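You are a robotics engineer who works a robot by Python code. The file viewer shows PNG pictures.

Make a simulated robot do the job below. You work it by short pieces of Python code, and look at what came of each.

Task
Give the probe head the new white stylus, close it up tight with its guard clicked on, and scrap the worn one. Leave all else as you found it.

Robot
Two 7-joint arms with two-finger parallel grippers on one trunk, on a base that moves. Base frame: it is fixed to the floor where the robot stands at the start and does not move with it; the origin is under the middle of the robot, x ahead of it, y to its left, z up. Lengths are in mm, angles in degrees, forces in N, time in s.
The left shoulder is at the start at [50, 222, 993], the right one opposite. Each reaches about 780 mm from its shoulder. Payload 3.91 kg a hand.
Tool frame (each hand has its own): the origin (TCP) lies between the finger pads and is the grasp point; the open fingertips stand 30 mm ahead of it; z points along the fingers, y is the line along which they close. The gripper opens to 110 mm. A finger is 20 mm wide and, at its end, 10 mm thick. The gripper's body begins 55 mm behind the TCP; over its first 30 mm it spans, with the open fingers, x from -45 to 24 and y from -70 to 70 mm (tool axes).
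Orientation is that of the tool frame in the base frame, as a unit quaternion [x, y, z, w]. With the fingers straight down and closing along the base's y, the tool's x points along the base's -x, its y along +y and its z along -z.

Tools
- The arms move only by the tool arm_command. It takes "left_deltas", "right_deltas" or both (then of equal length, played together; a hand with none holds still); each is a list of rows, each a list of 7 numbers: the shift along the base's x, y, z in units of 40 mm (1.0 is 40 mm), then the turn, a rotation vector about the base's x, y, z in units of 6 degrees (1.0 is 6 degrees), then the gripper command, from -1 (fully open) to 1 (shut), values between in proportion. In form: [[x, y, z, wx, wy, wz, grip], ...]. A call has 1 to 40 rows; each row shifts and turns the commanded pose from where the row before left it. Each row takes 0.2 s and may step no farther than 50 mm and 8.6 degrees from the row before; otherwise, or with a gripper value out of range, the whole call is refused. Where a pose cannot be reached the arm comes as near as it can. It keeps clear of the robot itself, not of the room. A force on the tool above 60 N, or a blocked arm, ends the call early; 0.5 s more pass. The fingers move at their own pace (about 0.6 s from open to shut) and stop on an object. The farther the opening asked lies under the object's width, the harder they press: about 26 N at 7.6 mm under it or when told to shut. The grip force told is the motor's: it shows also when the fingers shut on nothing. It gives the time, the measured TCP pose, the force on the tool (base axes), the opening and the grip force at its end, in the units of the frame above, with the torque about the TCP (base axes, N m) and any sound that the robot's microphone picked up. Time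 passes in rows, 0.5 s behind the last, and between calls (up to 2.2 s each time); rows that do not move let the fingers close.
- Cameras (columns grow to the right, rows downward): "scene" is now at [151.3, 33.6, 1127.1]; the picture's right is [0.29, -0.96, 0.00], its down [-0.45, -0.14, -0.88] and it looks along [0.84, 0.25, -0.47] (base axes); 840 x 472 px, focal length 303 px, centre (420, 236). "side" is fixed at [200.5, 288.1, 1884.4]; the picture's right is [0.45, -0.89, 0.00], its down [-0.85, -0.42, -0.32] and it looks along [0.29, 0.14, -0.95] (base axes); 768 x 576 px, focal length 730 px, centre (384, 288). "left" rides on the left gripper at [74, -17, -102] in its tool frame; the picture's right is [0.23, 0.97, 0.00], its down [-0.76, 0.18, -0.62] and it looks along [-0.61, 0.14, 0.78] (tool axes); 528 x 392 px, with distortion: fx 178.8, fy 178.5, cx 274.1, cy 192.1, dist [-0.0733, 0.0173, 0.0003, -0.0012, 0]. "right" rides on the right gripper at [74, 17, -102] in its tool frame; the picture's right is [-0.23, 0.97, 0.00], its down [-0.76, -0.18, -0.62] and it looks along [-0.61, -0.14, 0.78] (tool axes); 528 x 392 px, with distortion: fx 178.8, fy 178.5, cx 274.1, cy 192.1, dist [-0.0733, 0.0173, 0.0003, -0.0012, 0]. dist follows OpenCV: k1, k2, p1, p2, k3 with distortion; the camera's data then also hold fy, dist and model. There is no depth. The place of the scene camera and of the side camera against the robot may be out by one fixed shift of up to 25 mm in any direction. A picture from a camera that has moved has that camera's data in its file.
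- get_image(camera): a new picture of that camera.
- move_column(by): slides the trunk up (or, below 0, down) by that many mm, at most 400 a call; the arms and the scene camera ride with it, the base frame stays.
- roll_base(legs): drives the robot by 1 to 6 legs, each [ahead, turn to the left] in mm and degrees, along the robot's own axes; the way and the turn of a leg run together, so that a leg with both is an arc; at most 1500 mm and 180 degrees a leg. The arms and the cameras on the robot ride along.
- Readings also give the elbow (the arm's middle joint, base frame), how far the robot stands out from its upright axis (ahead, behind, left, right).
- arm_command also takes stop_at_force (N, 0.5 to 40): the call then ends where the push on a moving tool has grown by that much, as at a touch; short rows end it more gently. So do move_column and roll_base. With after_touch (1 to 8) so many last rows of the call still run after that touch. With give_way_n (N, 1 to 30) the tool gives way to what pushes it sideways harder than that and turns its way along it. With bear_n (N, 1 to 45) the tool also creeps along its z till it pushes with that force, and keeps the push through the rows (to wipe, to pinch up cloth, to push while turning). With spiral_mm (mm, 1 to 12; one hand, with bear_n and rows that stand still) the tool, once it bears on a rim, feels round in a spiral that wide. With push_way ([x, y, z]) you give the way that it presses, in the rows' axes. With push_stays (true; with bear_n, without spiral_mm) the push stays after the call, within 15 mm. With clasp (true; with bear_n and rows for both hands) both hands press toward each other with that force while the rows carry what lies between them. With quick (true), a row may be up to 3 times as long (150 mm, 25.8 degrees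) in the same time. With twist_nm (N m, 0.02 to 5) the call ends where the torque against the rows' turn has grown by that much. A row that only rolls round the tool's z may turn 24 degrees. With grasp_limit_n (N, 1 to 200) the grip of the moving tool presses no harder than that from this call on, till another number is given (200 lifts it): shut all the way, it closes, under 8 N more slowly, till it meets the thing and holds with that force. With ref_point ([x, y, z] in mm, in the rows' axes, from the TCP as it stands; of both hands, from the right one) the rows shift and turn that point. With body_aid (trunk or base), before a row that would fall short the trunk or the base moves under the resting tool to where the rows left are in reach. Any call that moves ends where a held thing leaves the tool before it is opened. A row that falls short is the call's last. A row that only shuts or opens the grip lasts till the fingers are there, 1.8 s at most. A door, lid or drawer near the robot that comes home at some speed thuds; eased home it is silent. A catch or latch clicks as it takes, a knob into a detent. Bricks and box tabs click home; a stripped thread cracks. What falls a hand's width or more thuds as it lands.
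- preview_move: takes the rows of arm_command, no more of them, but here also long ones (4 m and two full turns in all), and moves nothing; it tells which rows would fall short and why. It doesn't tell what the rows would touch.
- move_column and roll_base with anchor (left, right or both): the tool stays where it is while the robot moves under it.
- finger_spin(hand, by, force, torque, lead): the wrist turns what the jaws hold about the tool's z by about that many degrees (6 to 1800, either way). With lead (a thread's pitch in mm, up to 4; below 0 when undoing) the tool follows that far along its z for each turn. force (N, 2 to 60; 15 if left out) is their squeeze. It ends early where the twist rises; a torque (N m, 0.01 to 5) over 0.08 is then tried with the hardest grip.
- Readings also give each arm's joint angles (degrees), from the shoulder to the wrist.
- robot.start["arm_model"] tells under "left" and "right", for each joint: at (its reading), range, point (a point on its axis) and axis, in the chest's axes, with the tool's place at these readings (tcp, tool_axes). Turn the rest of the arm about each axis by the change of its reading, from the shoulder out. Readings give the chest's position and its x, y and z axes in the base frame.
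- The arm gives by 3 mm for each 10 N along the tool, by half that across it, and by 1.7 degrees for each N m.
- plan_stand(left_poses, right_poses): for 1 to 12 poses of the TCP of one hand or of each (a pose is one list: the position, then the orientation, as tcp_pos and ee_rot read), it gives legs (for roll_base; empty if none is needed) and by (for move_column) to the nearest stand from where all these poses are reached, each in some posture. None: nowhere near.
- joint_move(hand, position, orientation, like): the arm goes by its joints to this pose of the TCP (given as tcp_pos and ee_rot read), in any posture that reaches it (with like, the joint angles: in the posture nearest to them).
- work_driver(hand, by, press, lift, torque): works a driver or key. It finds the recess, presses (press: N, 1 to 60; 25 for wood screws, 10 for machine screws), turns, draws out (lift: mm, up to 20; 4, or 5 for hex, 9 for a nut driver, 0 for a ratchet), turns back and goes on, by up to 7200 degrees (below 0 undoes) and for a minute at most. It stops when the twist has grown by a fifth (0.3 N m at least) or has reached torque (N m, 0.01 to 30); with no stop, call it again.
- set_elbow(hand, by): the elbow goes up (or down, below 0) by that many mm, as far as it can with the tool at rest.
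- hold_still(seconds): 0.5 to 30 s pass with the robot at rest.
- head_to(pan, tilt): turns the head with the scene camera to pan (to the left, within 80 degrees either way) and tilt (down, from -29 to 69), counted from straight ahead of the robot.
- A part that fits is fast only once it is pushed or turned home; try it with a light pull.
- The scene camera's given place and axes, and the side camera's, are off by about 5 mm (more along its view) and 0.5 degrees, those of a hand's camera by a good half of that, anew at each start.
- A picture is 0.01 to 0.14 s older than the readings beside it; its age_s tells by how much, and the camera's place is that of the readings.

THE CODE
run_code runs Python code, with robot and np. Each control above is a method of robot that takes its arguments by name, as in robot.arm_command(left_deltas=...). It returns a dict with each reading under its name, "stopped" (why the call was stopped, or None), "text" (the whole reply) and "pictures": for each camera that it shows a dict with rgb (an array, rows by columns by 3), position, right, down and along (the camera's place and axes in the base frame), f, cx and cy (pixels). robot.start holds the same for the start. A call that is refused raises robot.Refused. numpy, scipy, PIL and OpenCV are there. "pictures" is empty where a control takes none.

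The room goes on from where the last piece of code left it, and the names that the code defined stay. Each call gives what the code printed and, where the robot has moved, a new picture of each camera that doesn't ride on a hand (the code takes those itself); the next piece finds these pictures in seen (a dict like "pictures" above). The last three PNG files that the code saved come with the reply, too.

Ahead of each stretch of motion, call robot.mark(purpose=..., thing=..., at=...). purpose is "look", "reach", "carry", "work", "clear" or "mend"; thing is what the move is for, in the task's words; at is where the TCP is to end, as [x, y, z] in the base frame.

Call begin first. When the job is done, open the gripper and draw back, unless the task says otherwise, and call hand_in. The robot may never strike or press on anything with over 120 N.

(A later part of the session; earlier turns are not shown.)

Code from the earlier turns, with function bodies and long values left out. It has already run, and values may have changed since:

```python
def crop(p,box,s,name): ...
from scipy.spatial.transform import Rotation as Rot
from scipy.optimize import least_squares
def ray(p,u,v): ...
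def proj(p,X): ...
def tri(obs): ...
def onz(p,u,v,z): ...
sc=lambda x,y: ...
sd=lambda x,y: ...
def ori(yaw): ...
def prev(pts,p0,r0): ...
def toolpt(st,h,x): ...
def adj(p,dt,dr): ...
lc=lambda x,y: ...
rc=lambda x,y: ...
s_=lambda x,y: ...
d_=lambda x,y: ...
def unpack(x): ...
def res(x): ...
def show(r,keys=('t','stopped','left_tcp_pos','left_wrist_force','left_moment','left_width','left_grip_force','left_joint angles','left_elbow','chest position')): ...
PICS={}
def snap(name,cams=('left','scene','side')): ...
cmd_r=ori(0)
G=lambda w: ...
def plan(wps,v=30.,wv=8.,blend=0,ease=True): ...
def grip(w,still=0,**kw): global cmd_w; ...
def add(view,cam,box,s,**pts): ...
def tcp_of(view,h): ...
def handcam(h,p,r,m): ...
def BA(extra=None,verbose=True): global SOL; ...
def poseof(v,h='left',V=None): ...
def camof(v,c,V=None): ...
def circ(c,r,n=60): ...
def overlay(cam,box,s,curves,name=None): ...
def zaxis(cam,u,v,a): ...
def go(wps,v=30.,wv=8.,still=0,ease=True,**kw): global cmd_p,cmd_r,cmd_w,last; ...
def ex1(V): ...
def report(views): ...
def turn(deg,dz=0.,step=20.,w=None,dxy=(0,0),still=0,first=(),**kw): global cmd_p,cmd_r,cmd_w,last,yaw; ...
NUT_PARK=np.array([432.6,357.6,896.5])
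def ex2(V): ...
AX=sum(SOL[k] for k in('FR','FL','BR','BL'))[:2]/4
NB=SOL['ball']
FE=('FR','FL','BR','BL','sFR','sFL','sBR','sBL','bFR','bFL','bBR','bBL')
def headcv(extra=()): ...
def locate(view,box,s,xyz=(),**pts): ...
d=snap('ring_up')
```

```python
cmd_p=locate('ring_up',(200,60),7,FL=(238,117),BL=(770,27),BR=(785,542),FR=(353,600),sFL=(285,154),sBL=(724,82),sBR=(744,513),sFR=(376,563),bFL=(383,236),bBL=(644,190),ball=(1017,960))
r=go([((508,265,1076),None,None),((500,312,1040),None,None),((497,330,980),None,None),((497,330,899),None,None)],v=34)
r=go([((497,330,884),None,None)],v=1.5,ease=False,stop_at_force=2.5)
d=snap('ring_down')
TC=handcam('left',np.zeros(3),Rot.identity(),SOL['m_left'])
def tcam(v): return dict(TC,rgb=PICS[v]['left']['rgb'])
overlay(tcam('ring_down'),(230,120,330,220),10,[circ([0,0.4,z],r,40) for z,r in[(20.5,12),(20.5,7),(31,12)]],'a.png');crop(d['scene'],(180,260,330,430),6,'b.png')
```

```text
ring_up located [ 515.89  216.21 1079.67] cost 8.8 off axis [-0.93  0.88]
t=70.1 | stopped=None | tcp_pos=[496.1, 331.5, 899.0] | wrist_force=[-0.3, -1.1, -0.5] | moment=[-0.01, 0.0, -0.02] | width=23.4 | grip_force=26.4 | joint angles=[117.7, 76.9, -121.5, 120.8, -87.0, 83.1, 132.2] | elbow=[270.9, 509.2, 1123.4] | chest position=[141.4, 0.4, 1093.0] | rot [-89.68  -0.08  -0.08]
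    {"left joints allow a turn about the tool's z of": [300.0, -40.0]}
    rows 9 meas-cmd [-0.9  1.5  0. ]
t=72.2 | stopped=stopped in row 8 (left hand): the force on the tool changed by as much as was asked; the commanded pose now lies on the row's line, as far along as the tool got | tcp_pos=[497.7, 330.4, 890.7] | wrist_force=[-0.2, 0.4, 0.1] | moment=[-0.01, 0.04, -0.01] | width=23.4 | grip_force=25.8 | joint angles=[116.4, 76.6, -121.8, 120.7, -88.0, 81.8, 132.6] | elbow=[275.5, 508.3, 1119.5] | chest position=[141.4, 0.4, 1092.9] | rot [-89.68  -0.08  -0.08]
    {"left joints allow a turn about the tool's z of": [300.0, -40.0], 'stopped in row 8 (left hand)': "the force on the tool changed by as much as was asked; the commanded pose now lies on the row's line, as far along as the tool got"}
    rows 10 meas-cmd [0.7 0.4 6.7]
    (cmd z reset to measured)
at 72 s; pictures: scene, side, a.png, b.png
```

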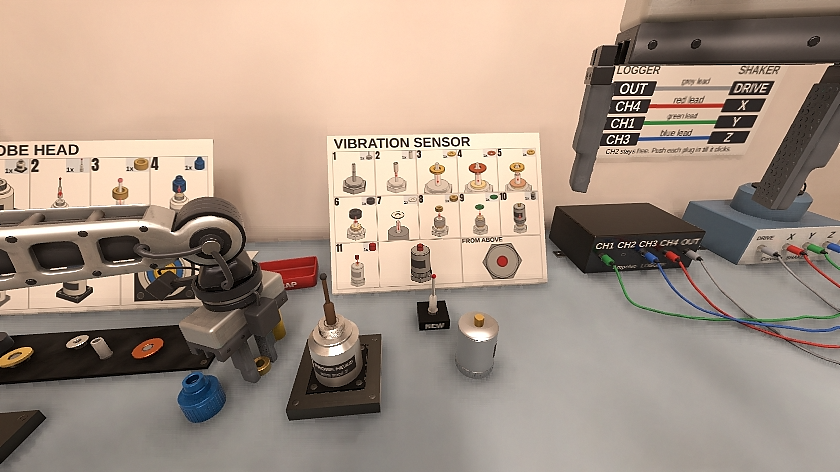

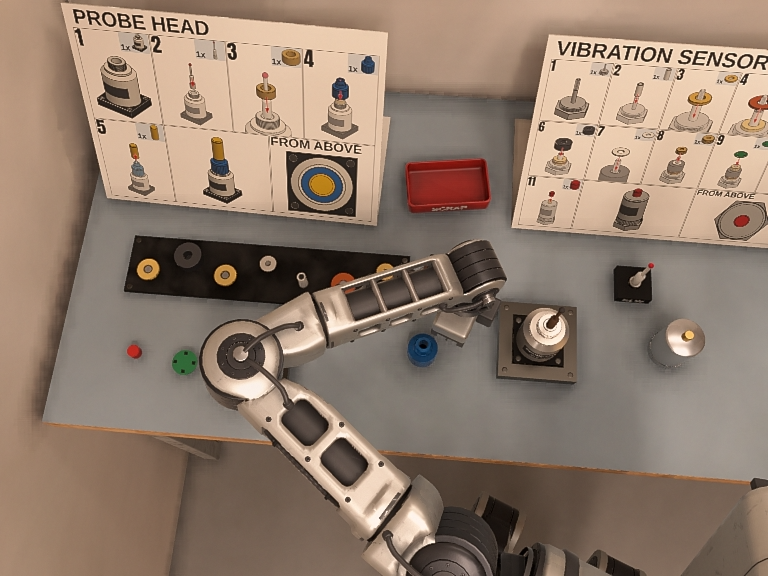

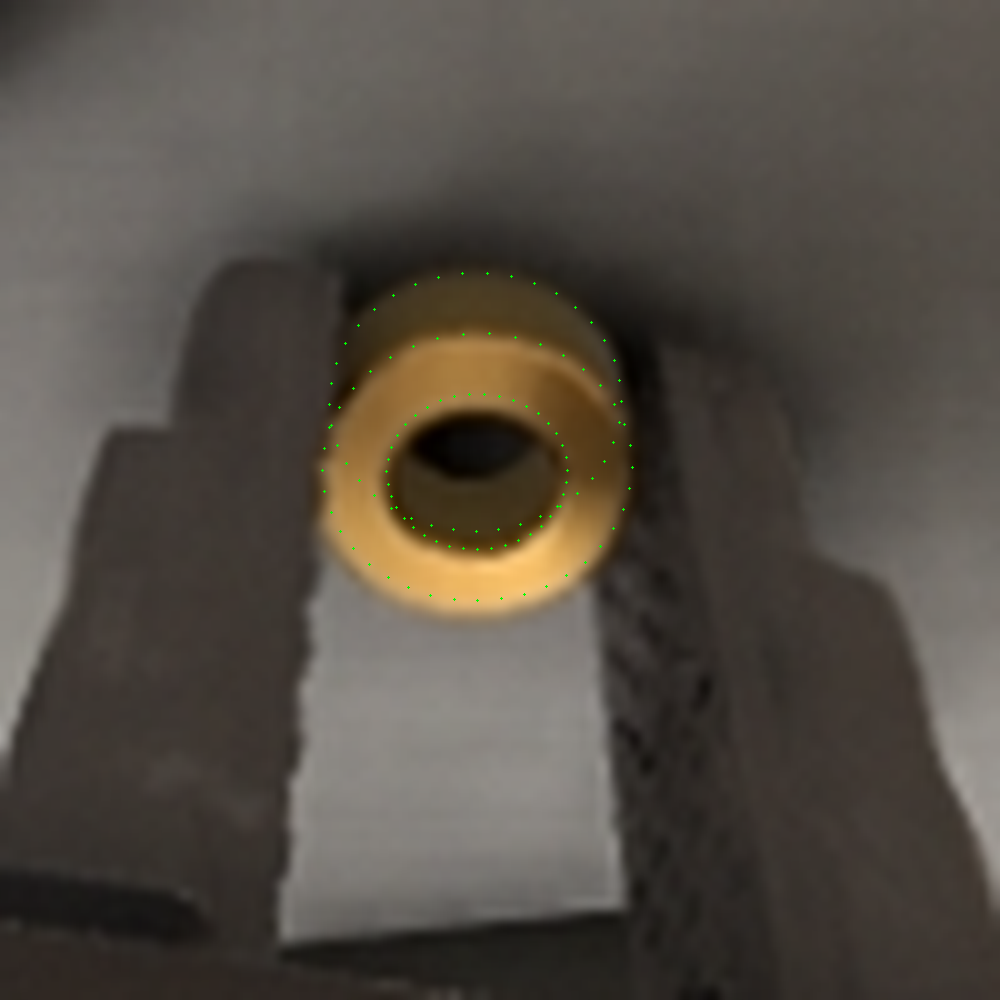

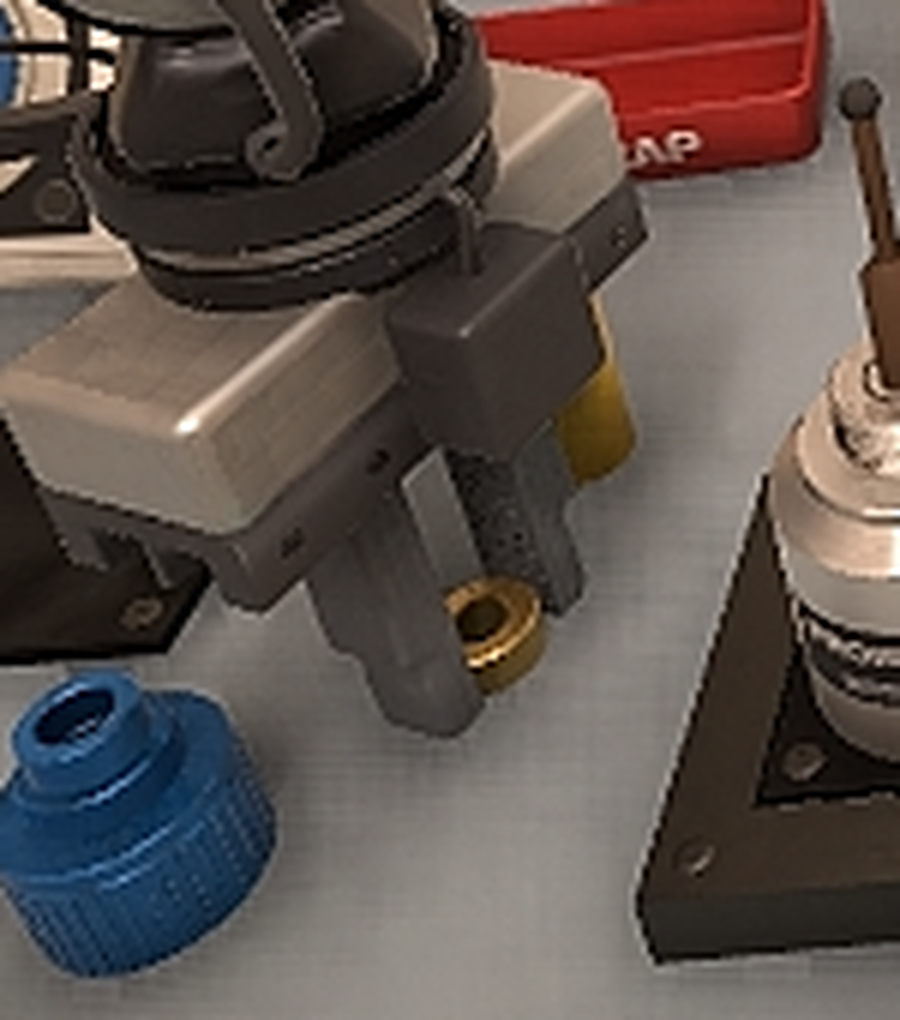

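```python
RING_PARK=np.array([497.3,330.3,890.9]);cmd_p=RING_PARK.copy()
robot.mark(purpose='clear',thing='brass ring',at=[497.3,330.3,950])
grip(38);snap('ring_released')
robot.mark(purpose='reach',thing='worn stylus',at=[*AX,1000])
r=go([((*RING_PARK[:2],960),None,38),((502,305,1040),None,36),((510,255,1073),None,32),((516,222,1072),None,30),((*AX,1050),None,30),((*AX,1000.5),None,30,22)],v=32,still=1)
d=snap('worn_open')
overlay(camof('worn_open','left'),(200,60,350,220),7,headcv([(987,6),(960.5,6.5),(1029,4)]),'a.png')
Dx=camof('worn_open','side');Sx=camof('worn_open','scene')
Dx['rgb']=PICS['ring_down']['side']['rgb']
crop(Dx,(390,140,510,230),9,'b.png');crop(PICS['nut_down']['scene'],(230,240,340,310),9,'c.png')
```

```text
t=72.8 | stopped=None | tcp_pos=[497.7, 330.4, 890.6] | wrist_force=[-0.4, 0.3, 0.4] | moment=[0.02, -0.03, 0.01] | width=37.7 | grip_force=0.0 | joint angles=[116.4, 76.6, -121.8, 120.8, -88.0, 81.8, 132.6] | elbow=[275.5, 508.3, 1119.5] | chest position=[141.4, 0.4, 1093.0] | rot [-89.68  -0.08  -0.08]
    {'left_mean force': [-0.27, 0.19, 0.49], "left joints allow a turn about the tool's z of": [300.0, -40.0]}
    rows 1 meas-cmd [ 0.4  0.1 -0.3]
t=75.6 | stopped=None | tcp_pos=[515.9, 214.7, 1000.6] | wrist_force=[-0.1, 0.4, 0.0] | moment=[0.03, 0.03, 0.02] | width=29.6 | grip_force=0.1 | joint angles=[124.4, 53.7, -111.2, 116.7, -68.9, 88.0, 149.0] | elbow=[354.1, 453.4, 1197.1] | chest position=[141.4, 0.3, 1092.9] | rot [-89.68   0.24   0.08]
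    {"left joints allow a turn about the tool's z of": [320.0, -20.0]}
    rows 13 meas-cmd [-0.92 -0.63  0.1 ]
at 76 s; pictures: scene, side, a.png, b.png, c.png
```

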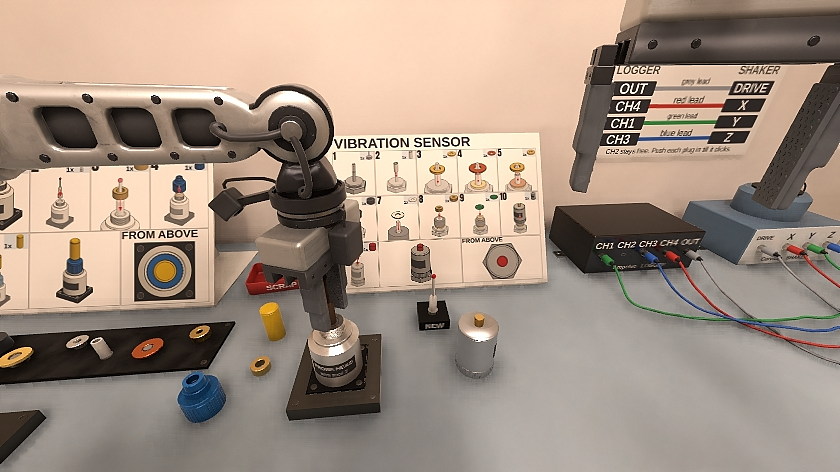

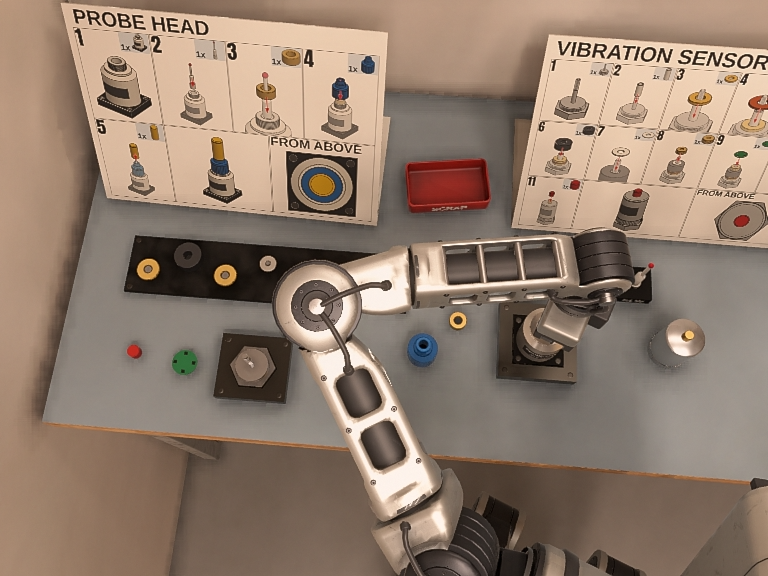

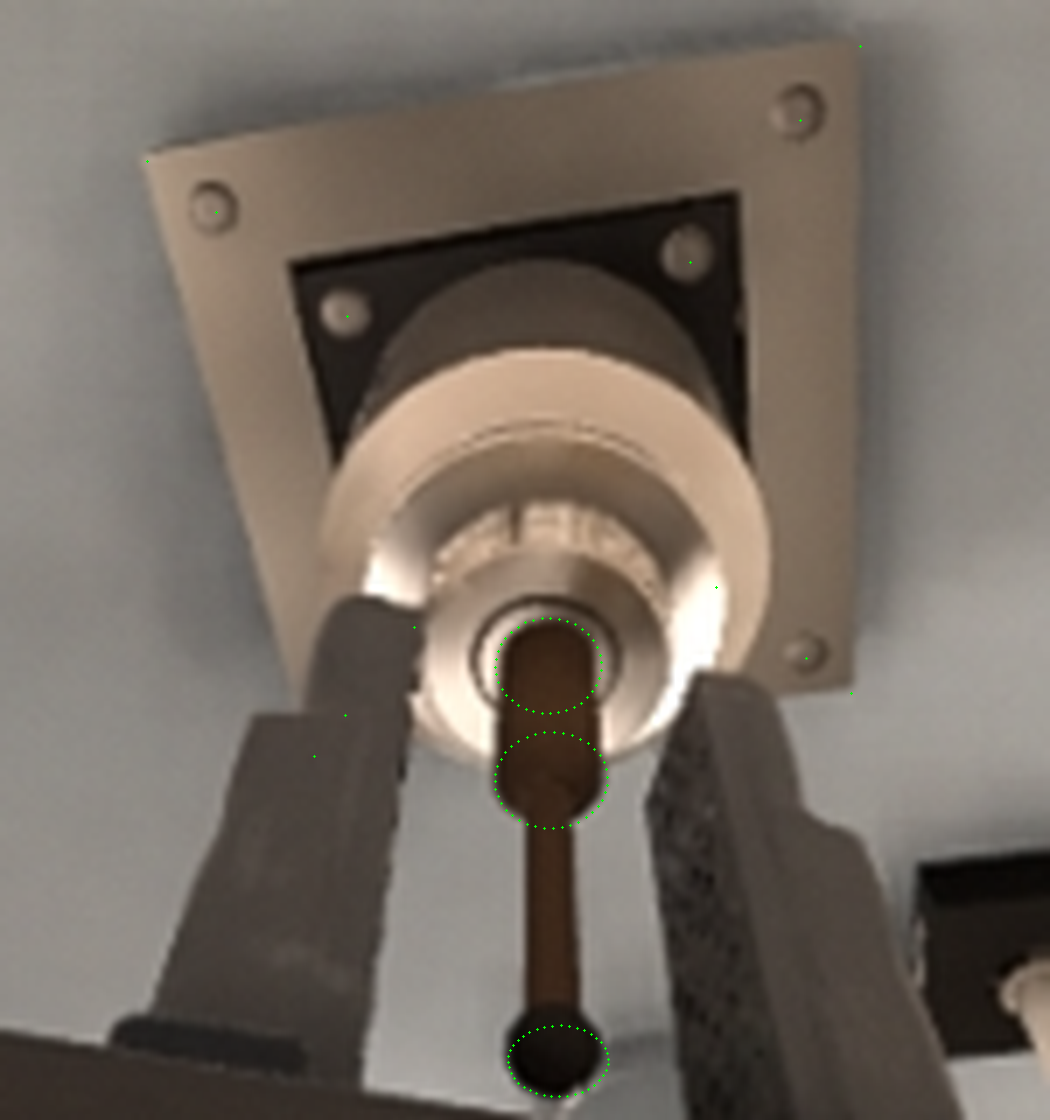

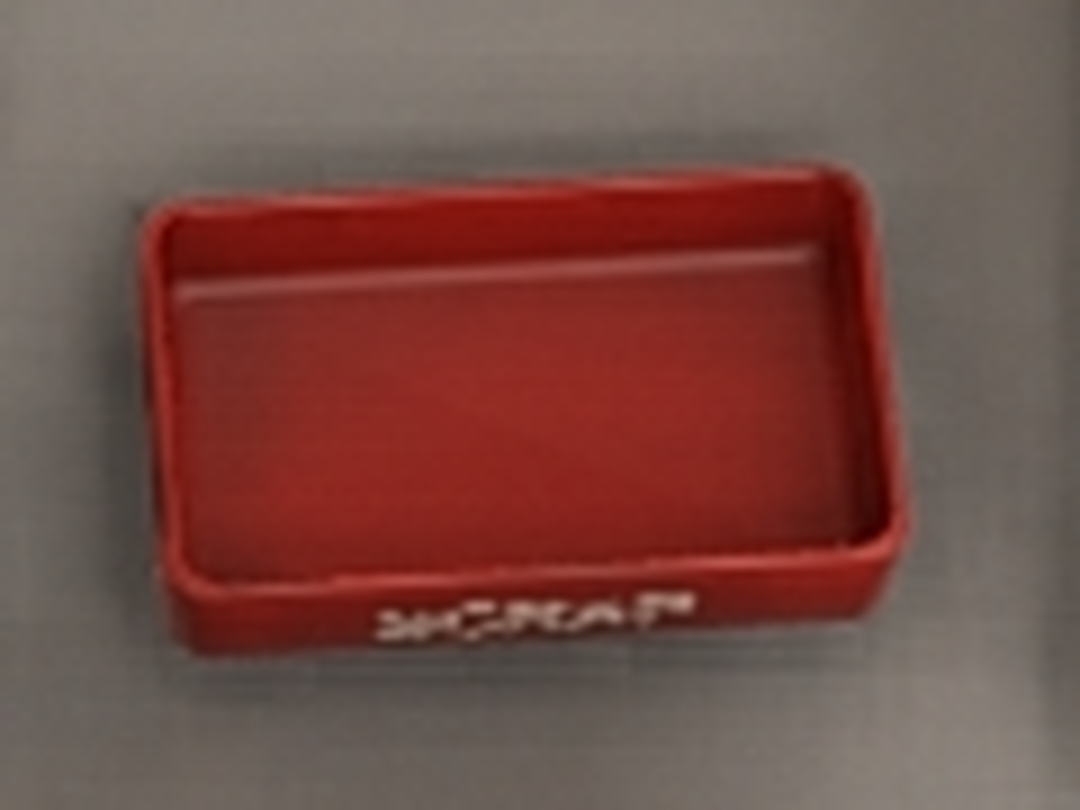

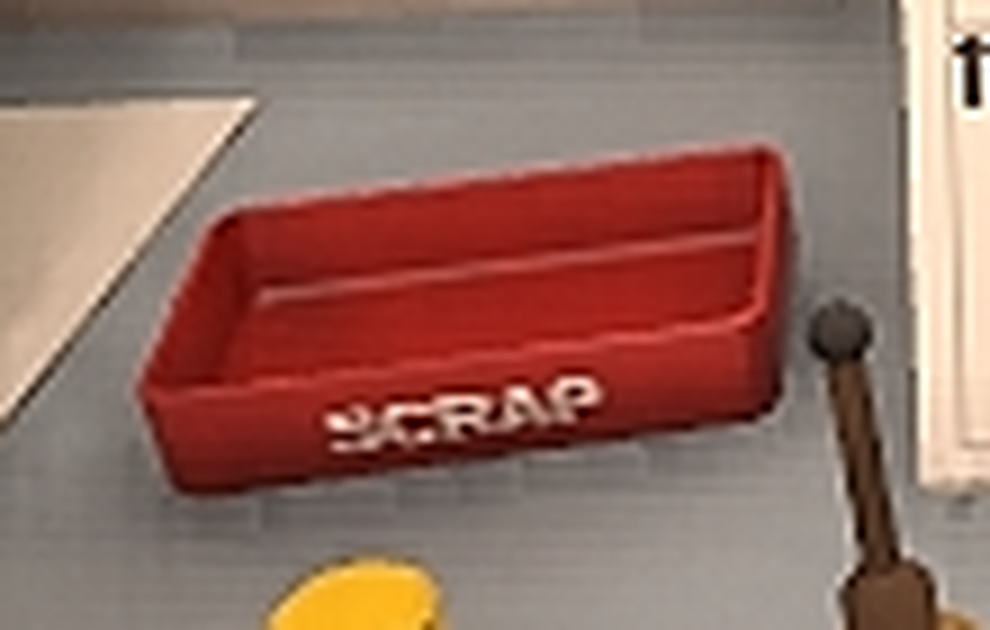

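```python
cmd_p=locate('worn_open',(200,60),7,FL=(141,158),BL=(859,38),BR=(852,686),sFL=(213,208),sBL=(798,112),sBR=(806,653),bFL=(345,312),bBL=(686,253),wball=(554,1052))
r=go([((*AX,1000),None,0)],still=3)
snap('worn_held')
robot.mark(purpose='carry',thing='worn stylus',at=[680,435,925])
r=go([((*AX,1026),None,None,7),((*AX,1050),None,None,14)])
d=snap('worn_up')
overlay(camof('worn_held','left'),(200,60,350,220),7,headcv([(987,6),(1029,4)]),'a.png');crop(d['left'],(200,60,350,220),7,'b.png');crop(d['scene'],(270,230,390,380),7,'c.png')
th=np.radians(21.5);nt=lambda X:np.array([X[0]*np.cos(th)+X[1]*np.sin(th),-X[0]*np.sin(th)+X[1]*np.cos(th),X[2]])
TR={}
for n,a,b in[('BL',(152,212),(225,215)),('BR',(855,172),(775,148)),('FR',(903,545),(760,320)),('FL',(178,595),(143,395))]:
    X,e=tri([(Dx,390+a[0]/9,140+a[1]/9),(Sx,230+b[0]/9,240+b[1]/9)]);TR[n]=X;print(n,X,e,nt(X))
for n,a,b in[('c1TR',(388,32.5),(213.5,140)),('c1BR',(377,225.5),(214,304)),('c2TL',(549,34.5),(327.5,136)),('c2BL',(511.5,227.5),(337,294))]:
    X,e=tri([(Dx,*a),(Sx,*b)]);TR[n]=X;print(n,X,e,nt(X))
```

```text
worn_open located [ 516.46  213.92 1000.69] cost 6.3 off axis [-0.35 -1.41]
t=76.5 | stopped=None | tcp_pos=[518.1, 214.9, 1001.1] | wrist_force=[-0.1, -1.3, 2.5] | moment=[-0.04, -0.03, -0.01] | width=10.7 | grip_force=26.4 | joint angles=[124.4, 54.0, -111.2, 116.8, -69.1, 88.0, 148.9] | elbow=[354.7, 452.2, 1194.0] | chest position=[141.3, 0.2, 1092.9] | rot [-89.68   0.16  -0.  ]
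    {'left_mean force': [-0.05, -0.86, 2.02], "left joints allow a turn about the tool's z of": [320.0, -20.0]}
    rows 4 meas-cmd [ 1.28 -0.43  1.1 ]
t=78.2 | stopped=None | tcp_pos=[516.6, 216.4, 1049.4] | wrist_force=[0.1, 0.2, -0.1] | moment=[0.01, 0.0, -0.02] | width=10.7 | grip_force=26.0 | joint angles=[128.6, 52.9, -107.3, 112.9, -63.8, 94.4, 147.6] | elbow=[347.3, 448.2, 1208.5] | chest position=[141.4, 0.4, 1092.9] | rot [-89.92  -0.16   0.  ]
    {"left joints allow a turn about the tool's z of": [320.0, -40.0]}
    rows 7 meas-cmd [-0.22  1.07 -0.6 ]
BL [685.88 502.62 886.27] [0.22 0.22] [822.36 216.27 886.27]
BR [745.15 398.23 886.71] [0.03 0.03] [839.25  97.42 886.71]
FR [684.87 362.97 885.81] [0.09 0.09] [770.25  86.71 885.81]
FL [623.14 467.1  888.21] [1.01 1.01] [750.97 206.22 888.21]
c1TR [ 723.64  553.99 1122.31] [0.33 0.33] [ 876.32  250.23 1122.31]
c1BR [579.93 501.43 868.88] [0.3 0.3] [723.35 253.99 868.88]
c2TL [ 808.84  371.38 1123.52] [0.75 0.75] [ 888.67   49.1  1123.52]
c2BL [674.8  315.9  856.77] [3.11 3.11] [743.63  46.6  856.77]
at 78 s; pictures: scene, side, a.png, b.png, c.png
```

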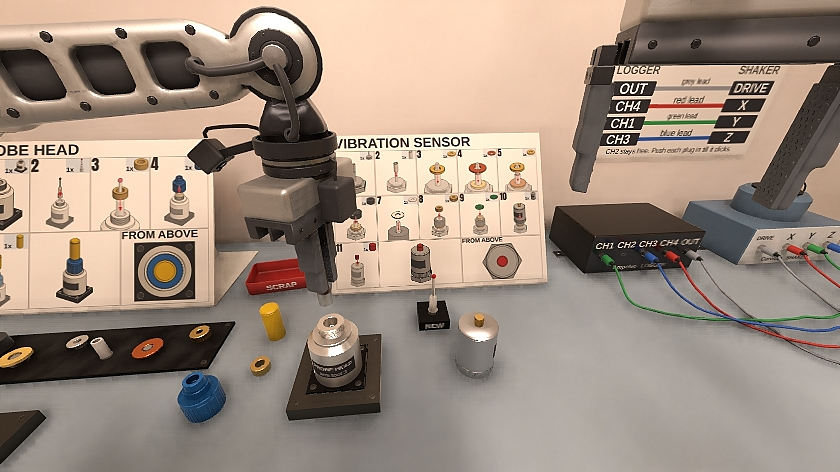

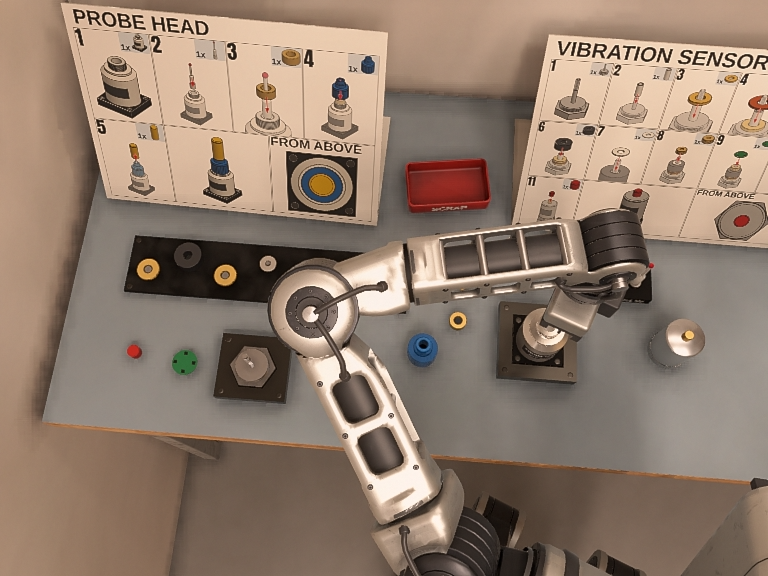

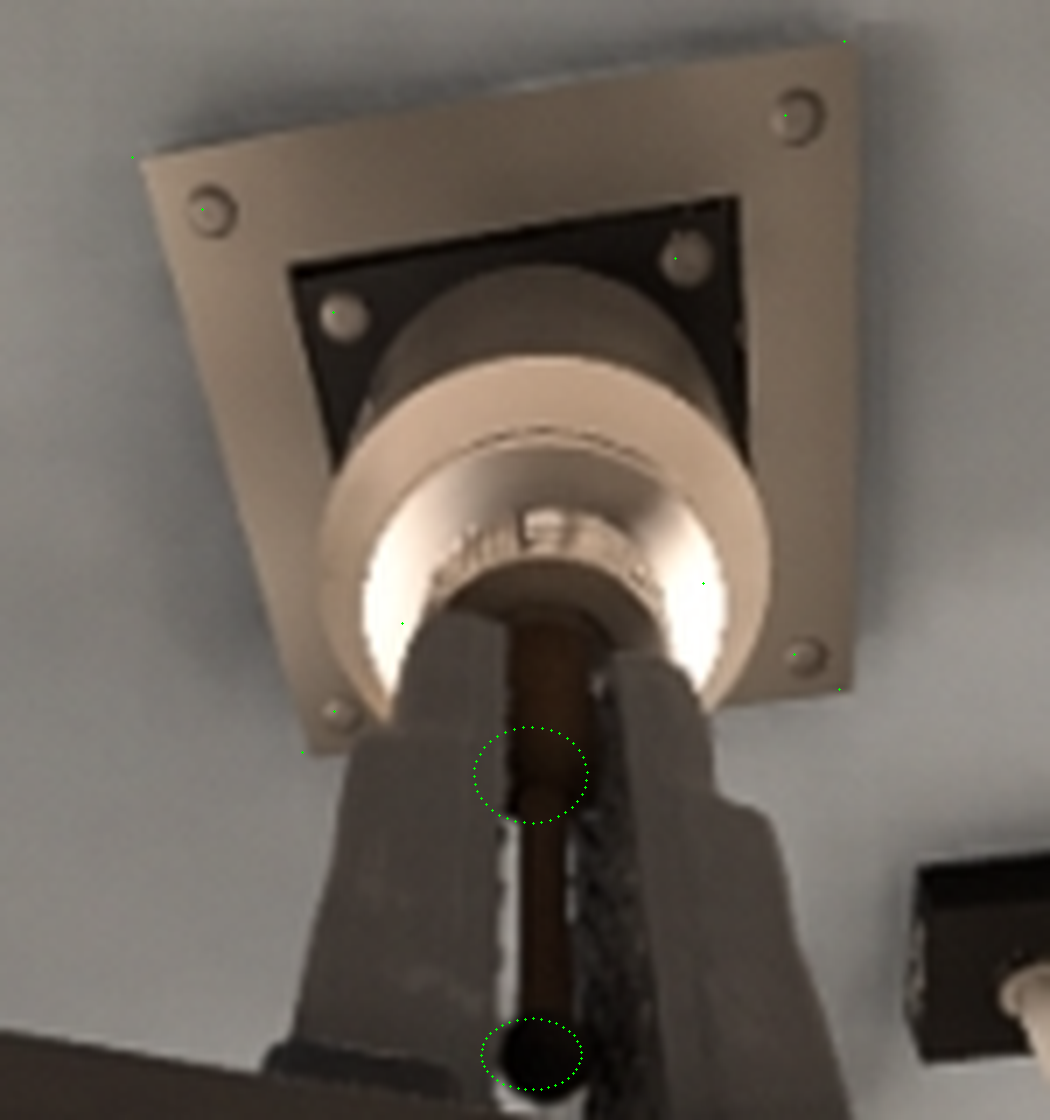

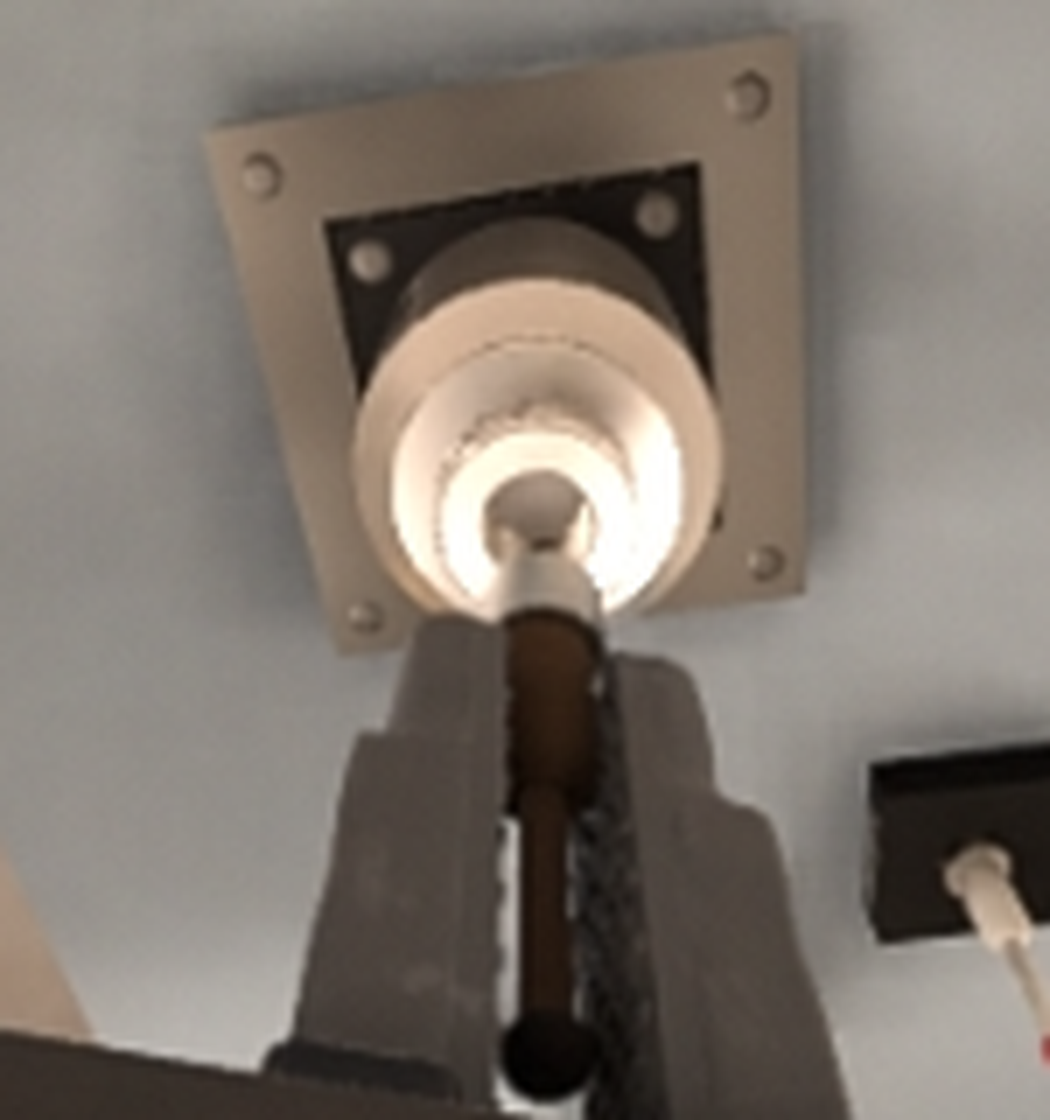

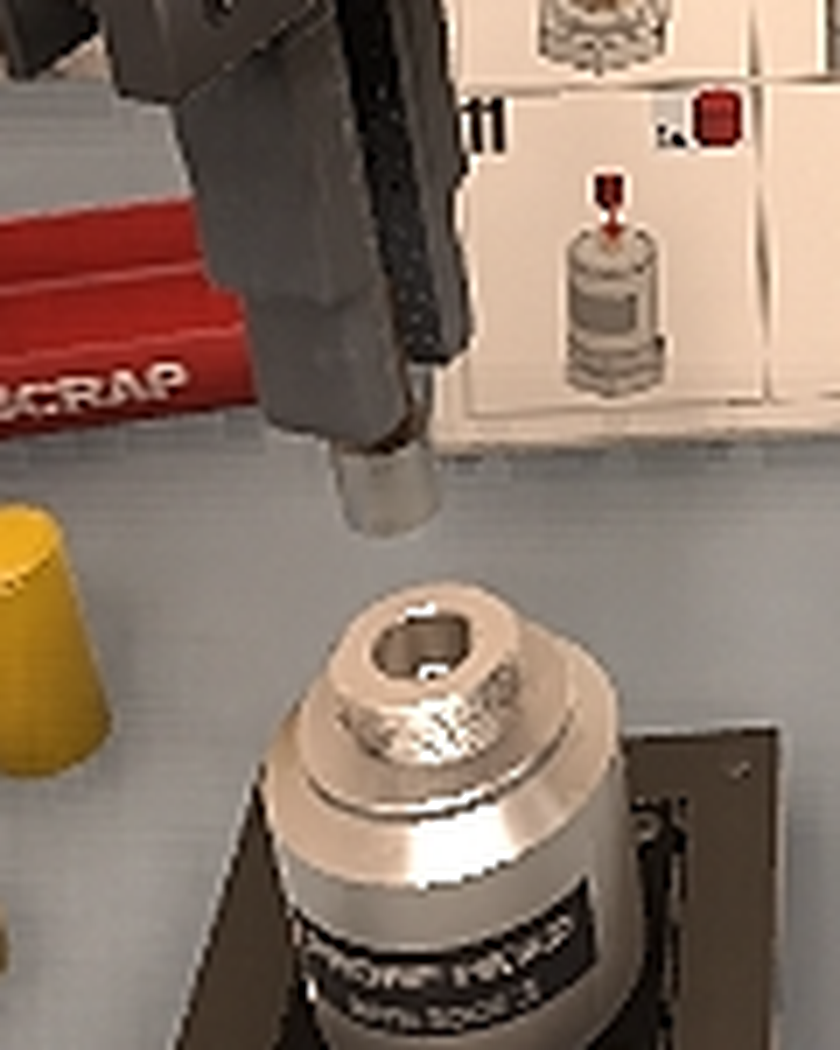

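```python
WORN_AT=locate('worn_held',(200,60),7,FL=(140,161),BL=(859,43),BR=(852,690),sFL=(212,211),sBL=(798,117),sBR=(805,657),bFL=(344,316),bBL=(686,258),sFR=(340,714))
cmd_p=locate('worn_up',(200,60),7,FL=(205,133),BL=(799,30),BR=(805,593),FR=(340,656),sFL=(262,175),sBL=(748,95),sBR=(765,564),bFL=(370,261),bBL=(657,214),sFR=(365,618))
def boxpts(x,y,z,s=10): 
    g=[np.linspace(a,b,int((b-a)/s)+2) for a,b in(x,y,z)];return np.stack(np.meshgrid(*g),-1).reshape(-1,3)
HAND=np.vstack([boxpts((-32,32),(-78,78),(-115,-55)),boxpts((-48,0),(-25,25),(-110,-55)),boxpts((50,108),(-45,10),(-140,-85))]+[circ([0,0,z],52,24) for z in range(-245,-110,12)])
nv=np.array([np.cos(th),np.sin(th),0]);tv=np.array([-np.sin(th),np.cos(th),0])
def card(n0,n1,t0,t1): return np.array([(n0+(n1-n0)*a)*nv+t*tv+[0,0,865+259*a] for a in np.linspace(0,1,50) for t in np.linspace(t0,t1,60)])
from scipy.spatial import cKDTree
KD=cKDTree(np.vstack([card(721,877,250,660),card(735,889,49,-380)]))
clr=lambda p,r:KD.query(p+r.apply(HAND))[0].min()
TCn=sum(TR[k] for k in('BL','BR','FR','FL'))/4
def leanpose(az,tilt,yw,back=40):
    dv=np.array([np.cos(np.radians(az)),np.sin(np.radians(az)),0]);r=Rot.from_rotvec(np.cross([0,0,1],dv)*tilt,degrees=True)*ori(yw)
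    foot=np.array([*TCn[:2],863+8*np.sin(np.radians(tilt))])-back*dv
    return foot-r.apply([0,0,59]),r
for az in(-70,-80,-90):
    for tilt in(20,25,30):
        p,r=leanpose(az,tilt,az+360);print(az,tilt,p,round(clr(p,r),1),round(clr(p+[0,0,40],r),1))
print('new stylus',clr(np.array([*NB[:2],920]),ori(270)))
overlay(camof('worn_up','scene'),(290,265,370,365),10,[circ([*cmd_p[:2],cmd_p[2]-59],8,30),circ([*AX,961.5],8.5,30),circ([*AX,961.5],16,30)],'a.png')
```

```text
worn_held located [ 516.48  214.62 1000.21] cost 8.1 off axis [-0.34 -0.71]
worn_up located [ 515.66  215.56 1048.28] cost 7.9 off axis [-1.15  0.24]
-70 20 [677.98 451.36 921.18] 16.1 35.9
-70 25 [679.61 446.89 919.85] 19.9 32.1
-70 30 [681.17 442.6  918.1 ] 5.6 20.1
-80 20 [681.32 452.25 921.18] 10.3 23.9
-80 25 [682.14 447.57 919.85] 24.7 28.2
-80 30 [682.94 443.07 918.1 ] 13.1 17.1
-90 20 [684.76 452.55 921.18] 10.3 18.7
-90 25 [684.76 447.8  919.85] 23.3 15.9
-90 30 [684.76 443.23 918.1 ] 13.2 5.5
new stylus 48.667500099353646
at 78 s; pictures: a.png
```

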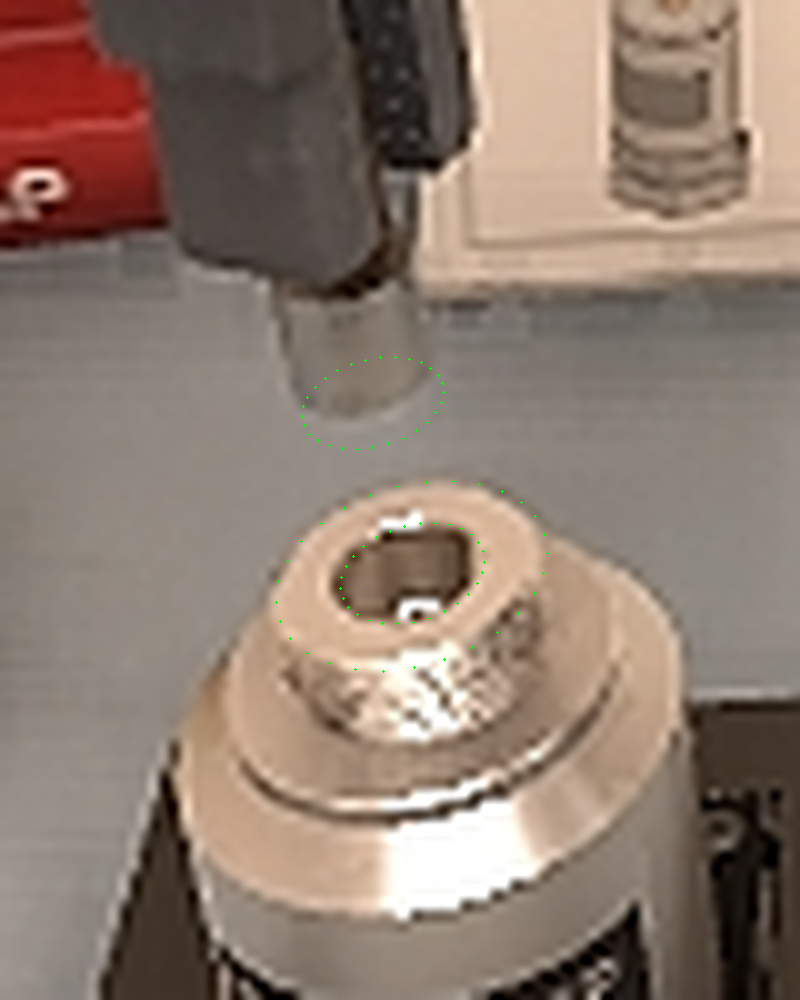

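```python
pT,rT=leanpose(-80,25,280);pT=pT+rT.apply([0,0,4]);print(pT)
from scipy.spatial.transform import Slerp
sl=Slerp([0,1],Rot.concatenate([ori(270),rT]))
wps=[((575,345,1035),sl(.5),None),((645,430,975),rT,None),((676,446,948),rT,None),(pT+[0,0,9],rT,None,18)]
rows,_=plan(wps,v=32)
p=cmd_p.copy();r_=cmd_r;cl=[]
for w in rows:
    p=p+np.array(w[:3])*40;r_=Rot.from_rotvec(np.array(w[3:6])*6,degrees=True)*r_;cl.append(clr(p,r_))
print(np.array(cl));pv=robot.preview_move(left_deltas=rows)['text'];print(pv)
if min(cl)>18 and 'would fall short' not in pv:
    r=go(wps,v=32)
    d=snap('over_tray')
    crop(d['left'],(130,20,430,240),4,'a.png');crop(d['scene'],(180,100,400,320),5,'b.png');crop(d['side'],(350,40,600,260),4,'c.png')
```

```text
[681.85 449.23 916.23]
[191.59 173.1  155.11 139.68 123.89 100.78  74.24  52.46  42.06  30.33  28.6   27.76  24.77]
every row is in reach
t=81.2 | stopped=None | tcp_pos=[683.3, 447.1, 928.4] | wrist_force=[-0.2, -0.9, -0.4] | moment=[-0.03, -0.04, -0.01] | width=10.7 | grip_force=25.9 | joint angles=[106.4, 42.7, -121.5, 60.1, -92.2, 89.1, 114.9] | elbow=[414.5, 410.7, 1151.3] | chest position=[141.4, 0.4, 1092.9] | rot [-80.54   4.24  24.74]
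    {"left joints allow a turn about the tool's z of": [280.0, -50.0]}
    rows 13 meas-cmd [ 1.45 -2.13  3.17]
at 81 s; pictures: scene, side, a.png, b.png, c.png
```

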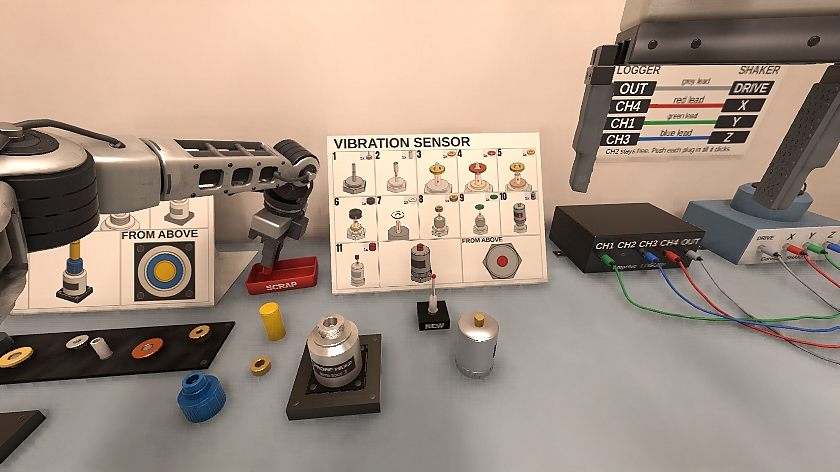

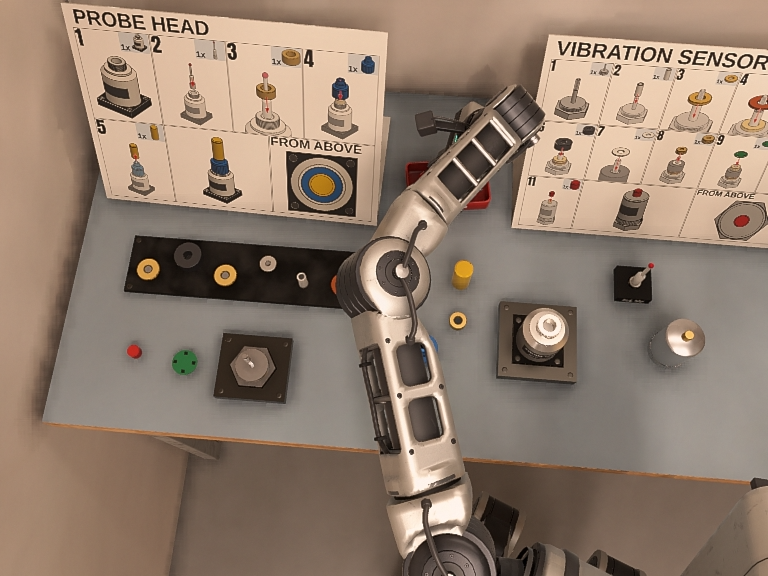

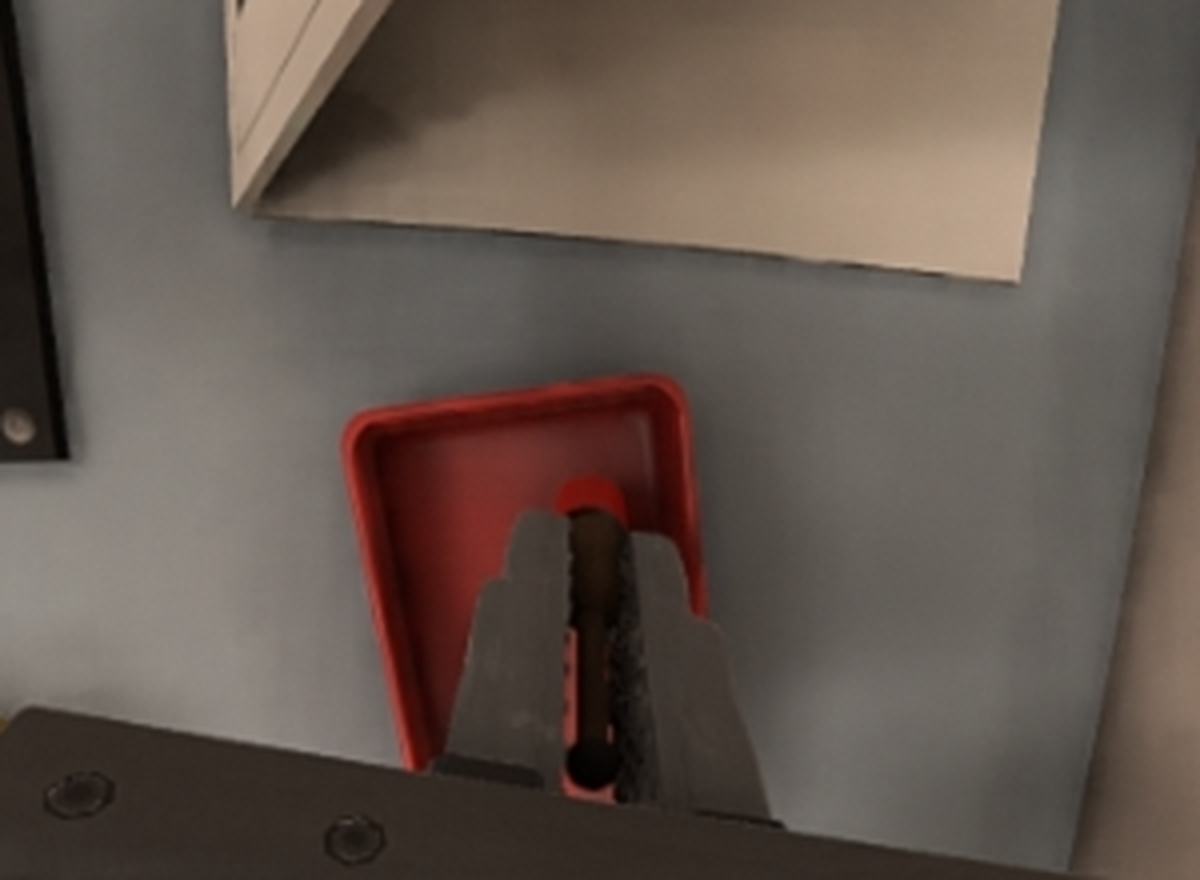

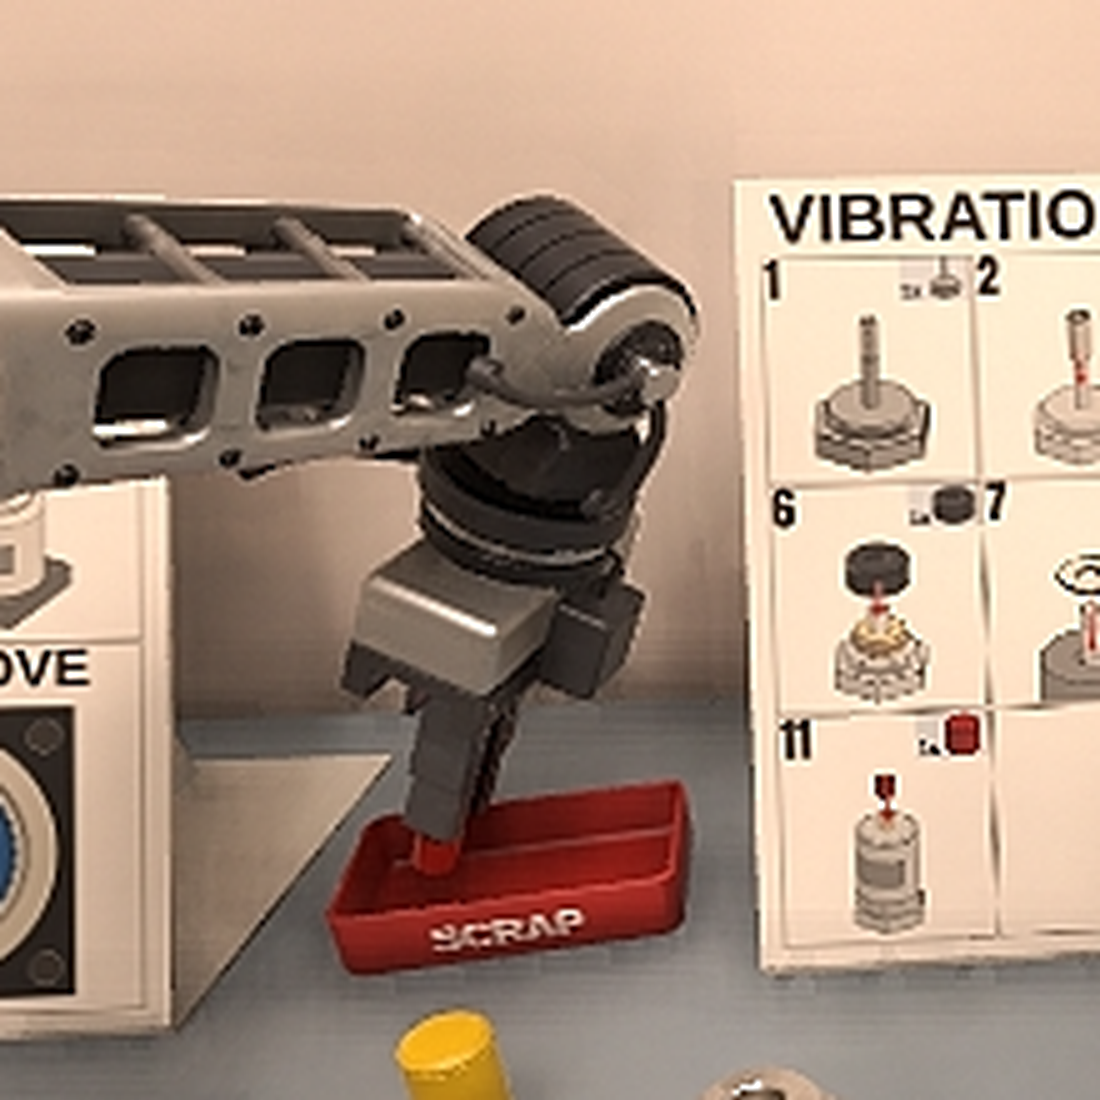

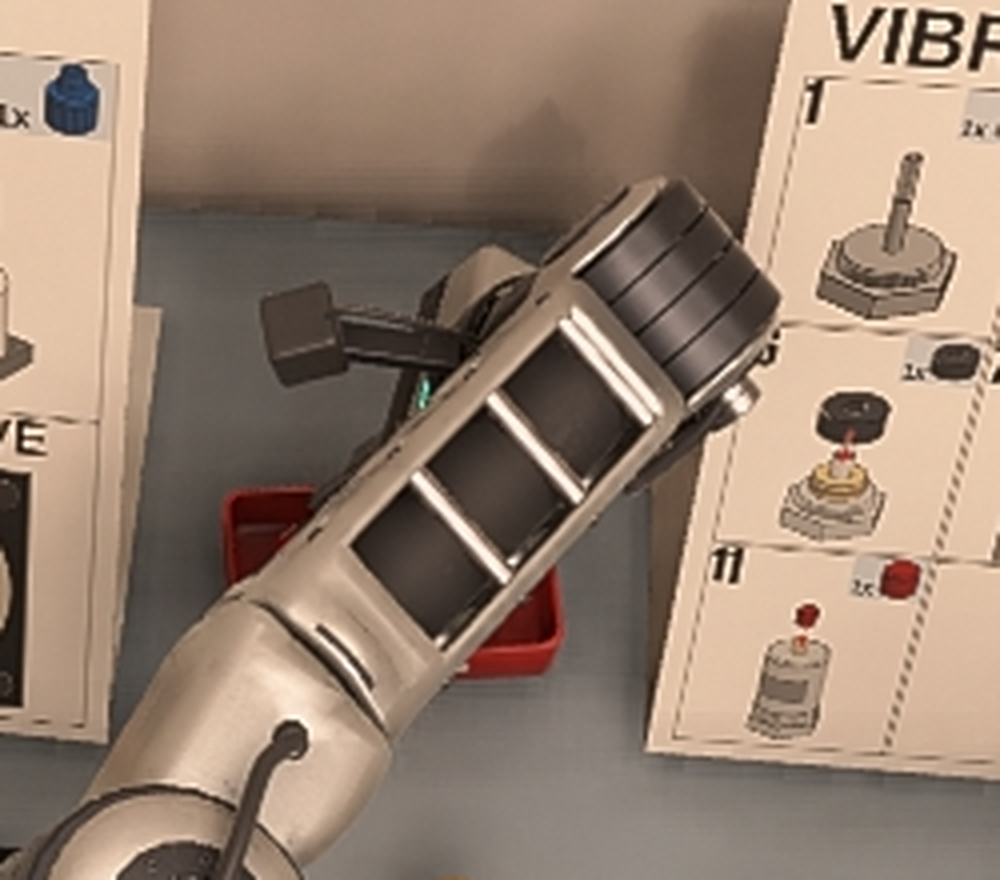

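```python
cmd_p=np.array([682.8,447.8,927.5])
r=go([((677.5,448,920),None,None,3),((677.5,448,908),None,None,1.5)],ease=False,stop_at_force=2.5)
cmd_p=np.array(r['left_tcp_pos'],float)
robot.mark(purpose='clear',thing='worn stylus',at=[655,435,965])
r=grip(23,still=2)
d=snap('tray_released')
crop(d['left'],(130,20,430,240),4,'a.png');crop(d['scene'],(180,100,400,320),5,'b.png')
```

```text
t=83.2 | stopped=stopped in row 7 (left hand): the force on the tool changed by as much as was asked; the commanded pose now lies on the row's line, as far along as the tool got | tcp_pos=[677.6, 449.2, 919.0] | wrist_force=[0.0, 0.2, 0.3] | moment=[0.06, -0.02, -0.01] | width=10.7 | grip_force=26.1 | joint angles=[105.9, 43.7, -121.7, 61.9, -92.8, 88.2, 116.0] | elbow=[409.5, 416.1, 1144.9] | chest position=[141.3, 0.4, 1092.9] | rot [-80.54   4.24  24.74]
    {"left joints allow a turn about the tool's z of": [280.0, -50.0], 'stopped in row 7 (left hand)': "the force on the tool changed by as much as was asked; the commanded pose now lies on the row's line, as far along as the tool got"}
    rows 12 meas-cmd [ 0.1  1.2 11. ]
    (cmd z reset to measured)
t=84.2 | stopped=None | tcp_pos=[677.5, 449.2, 918.9] | wrist_force=[0.1, 0.0, -0.3] | moment=[0.0, -0.01, -0.02] | width=22.8 | grip_force=0.0 | joint angles=[105.9, 43.8, -121.7, 62.0, -92.8, 88.2, 116.1] | elbow=[413.3, 417.2, 1144.9] | chest position=[141.4, 0.4, 1092.9] | rot [-80.54   4.24  24.74]
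    {'left_mean force': [-0.09, -0.12, 0.5], "left joints allow a turn about the tool's z of": [280.0, -50.0]}
    rows 3 meas-cmd [-0.1  0.  -0.1]
at 84 s; pictures: scene, side, a.png, b.png
```

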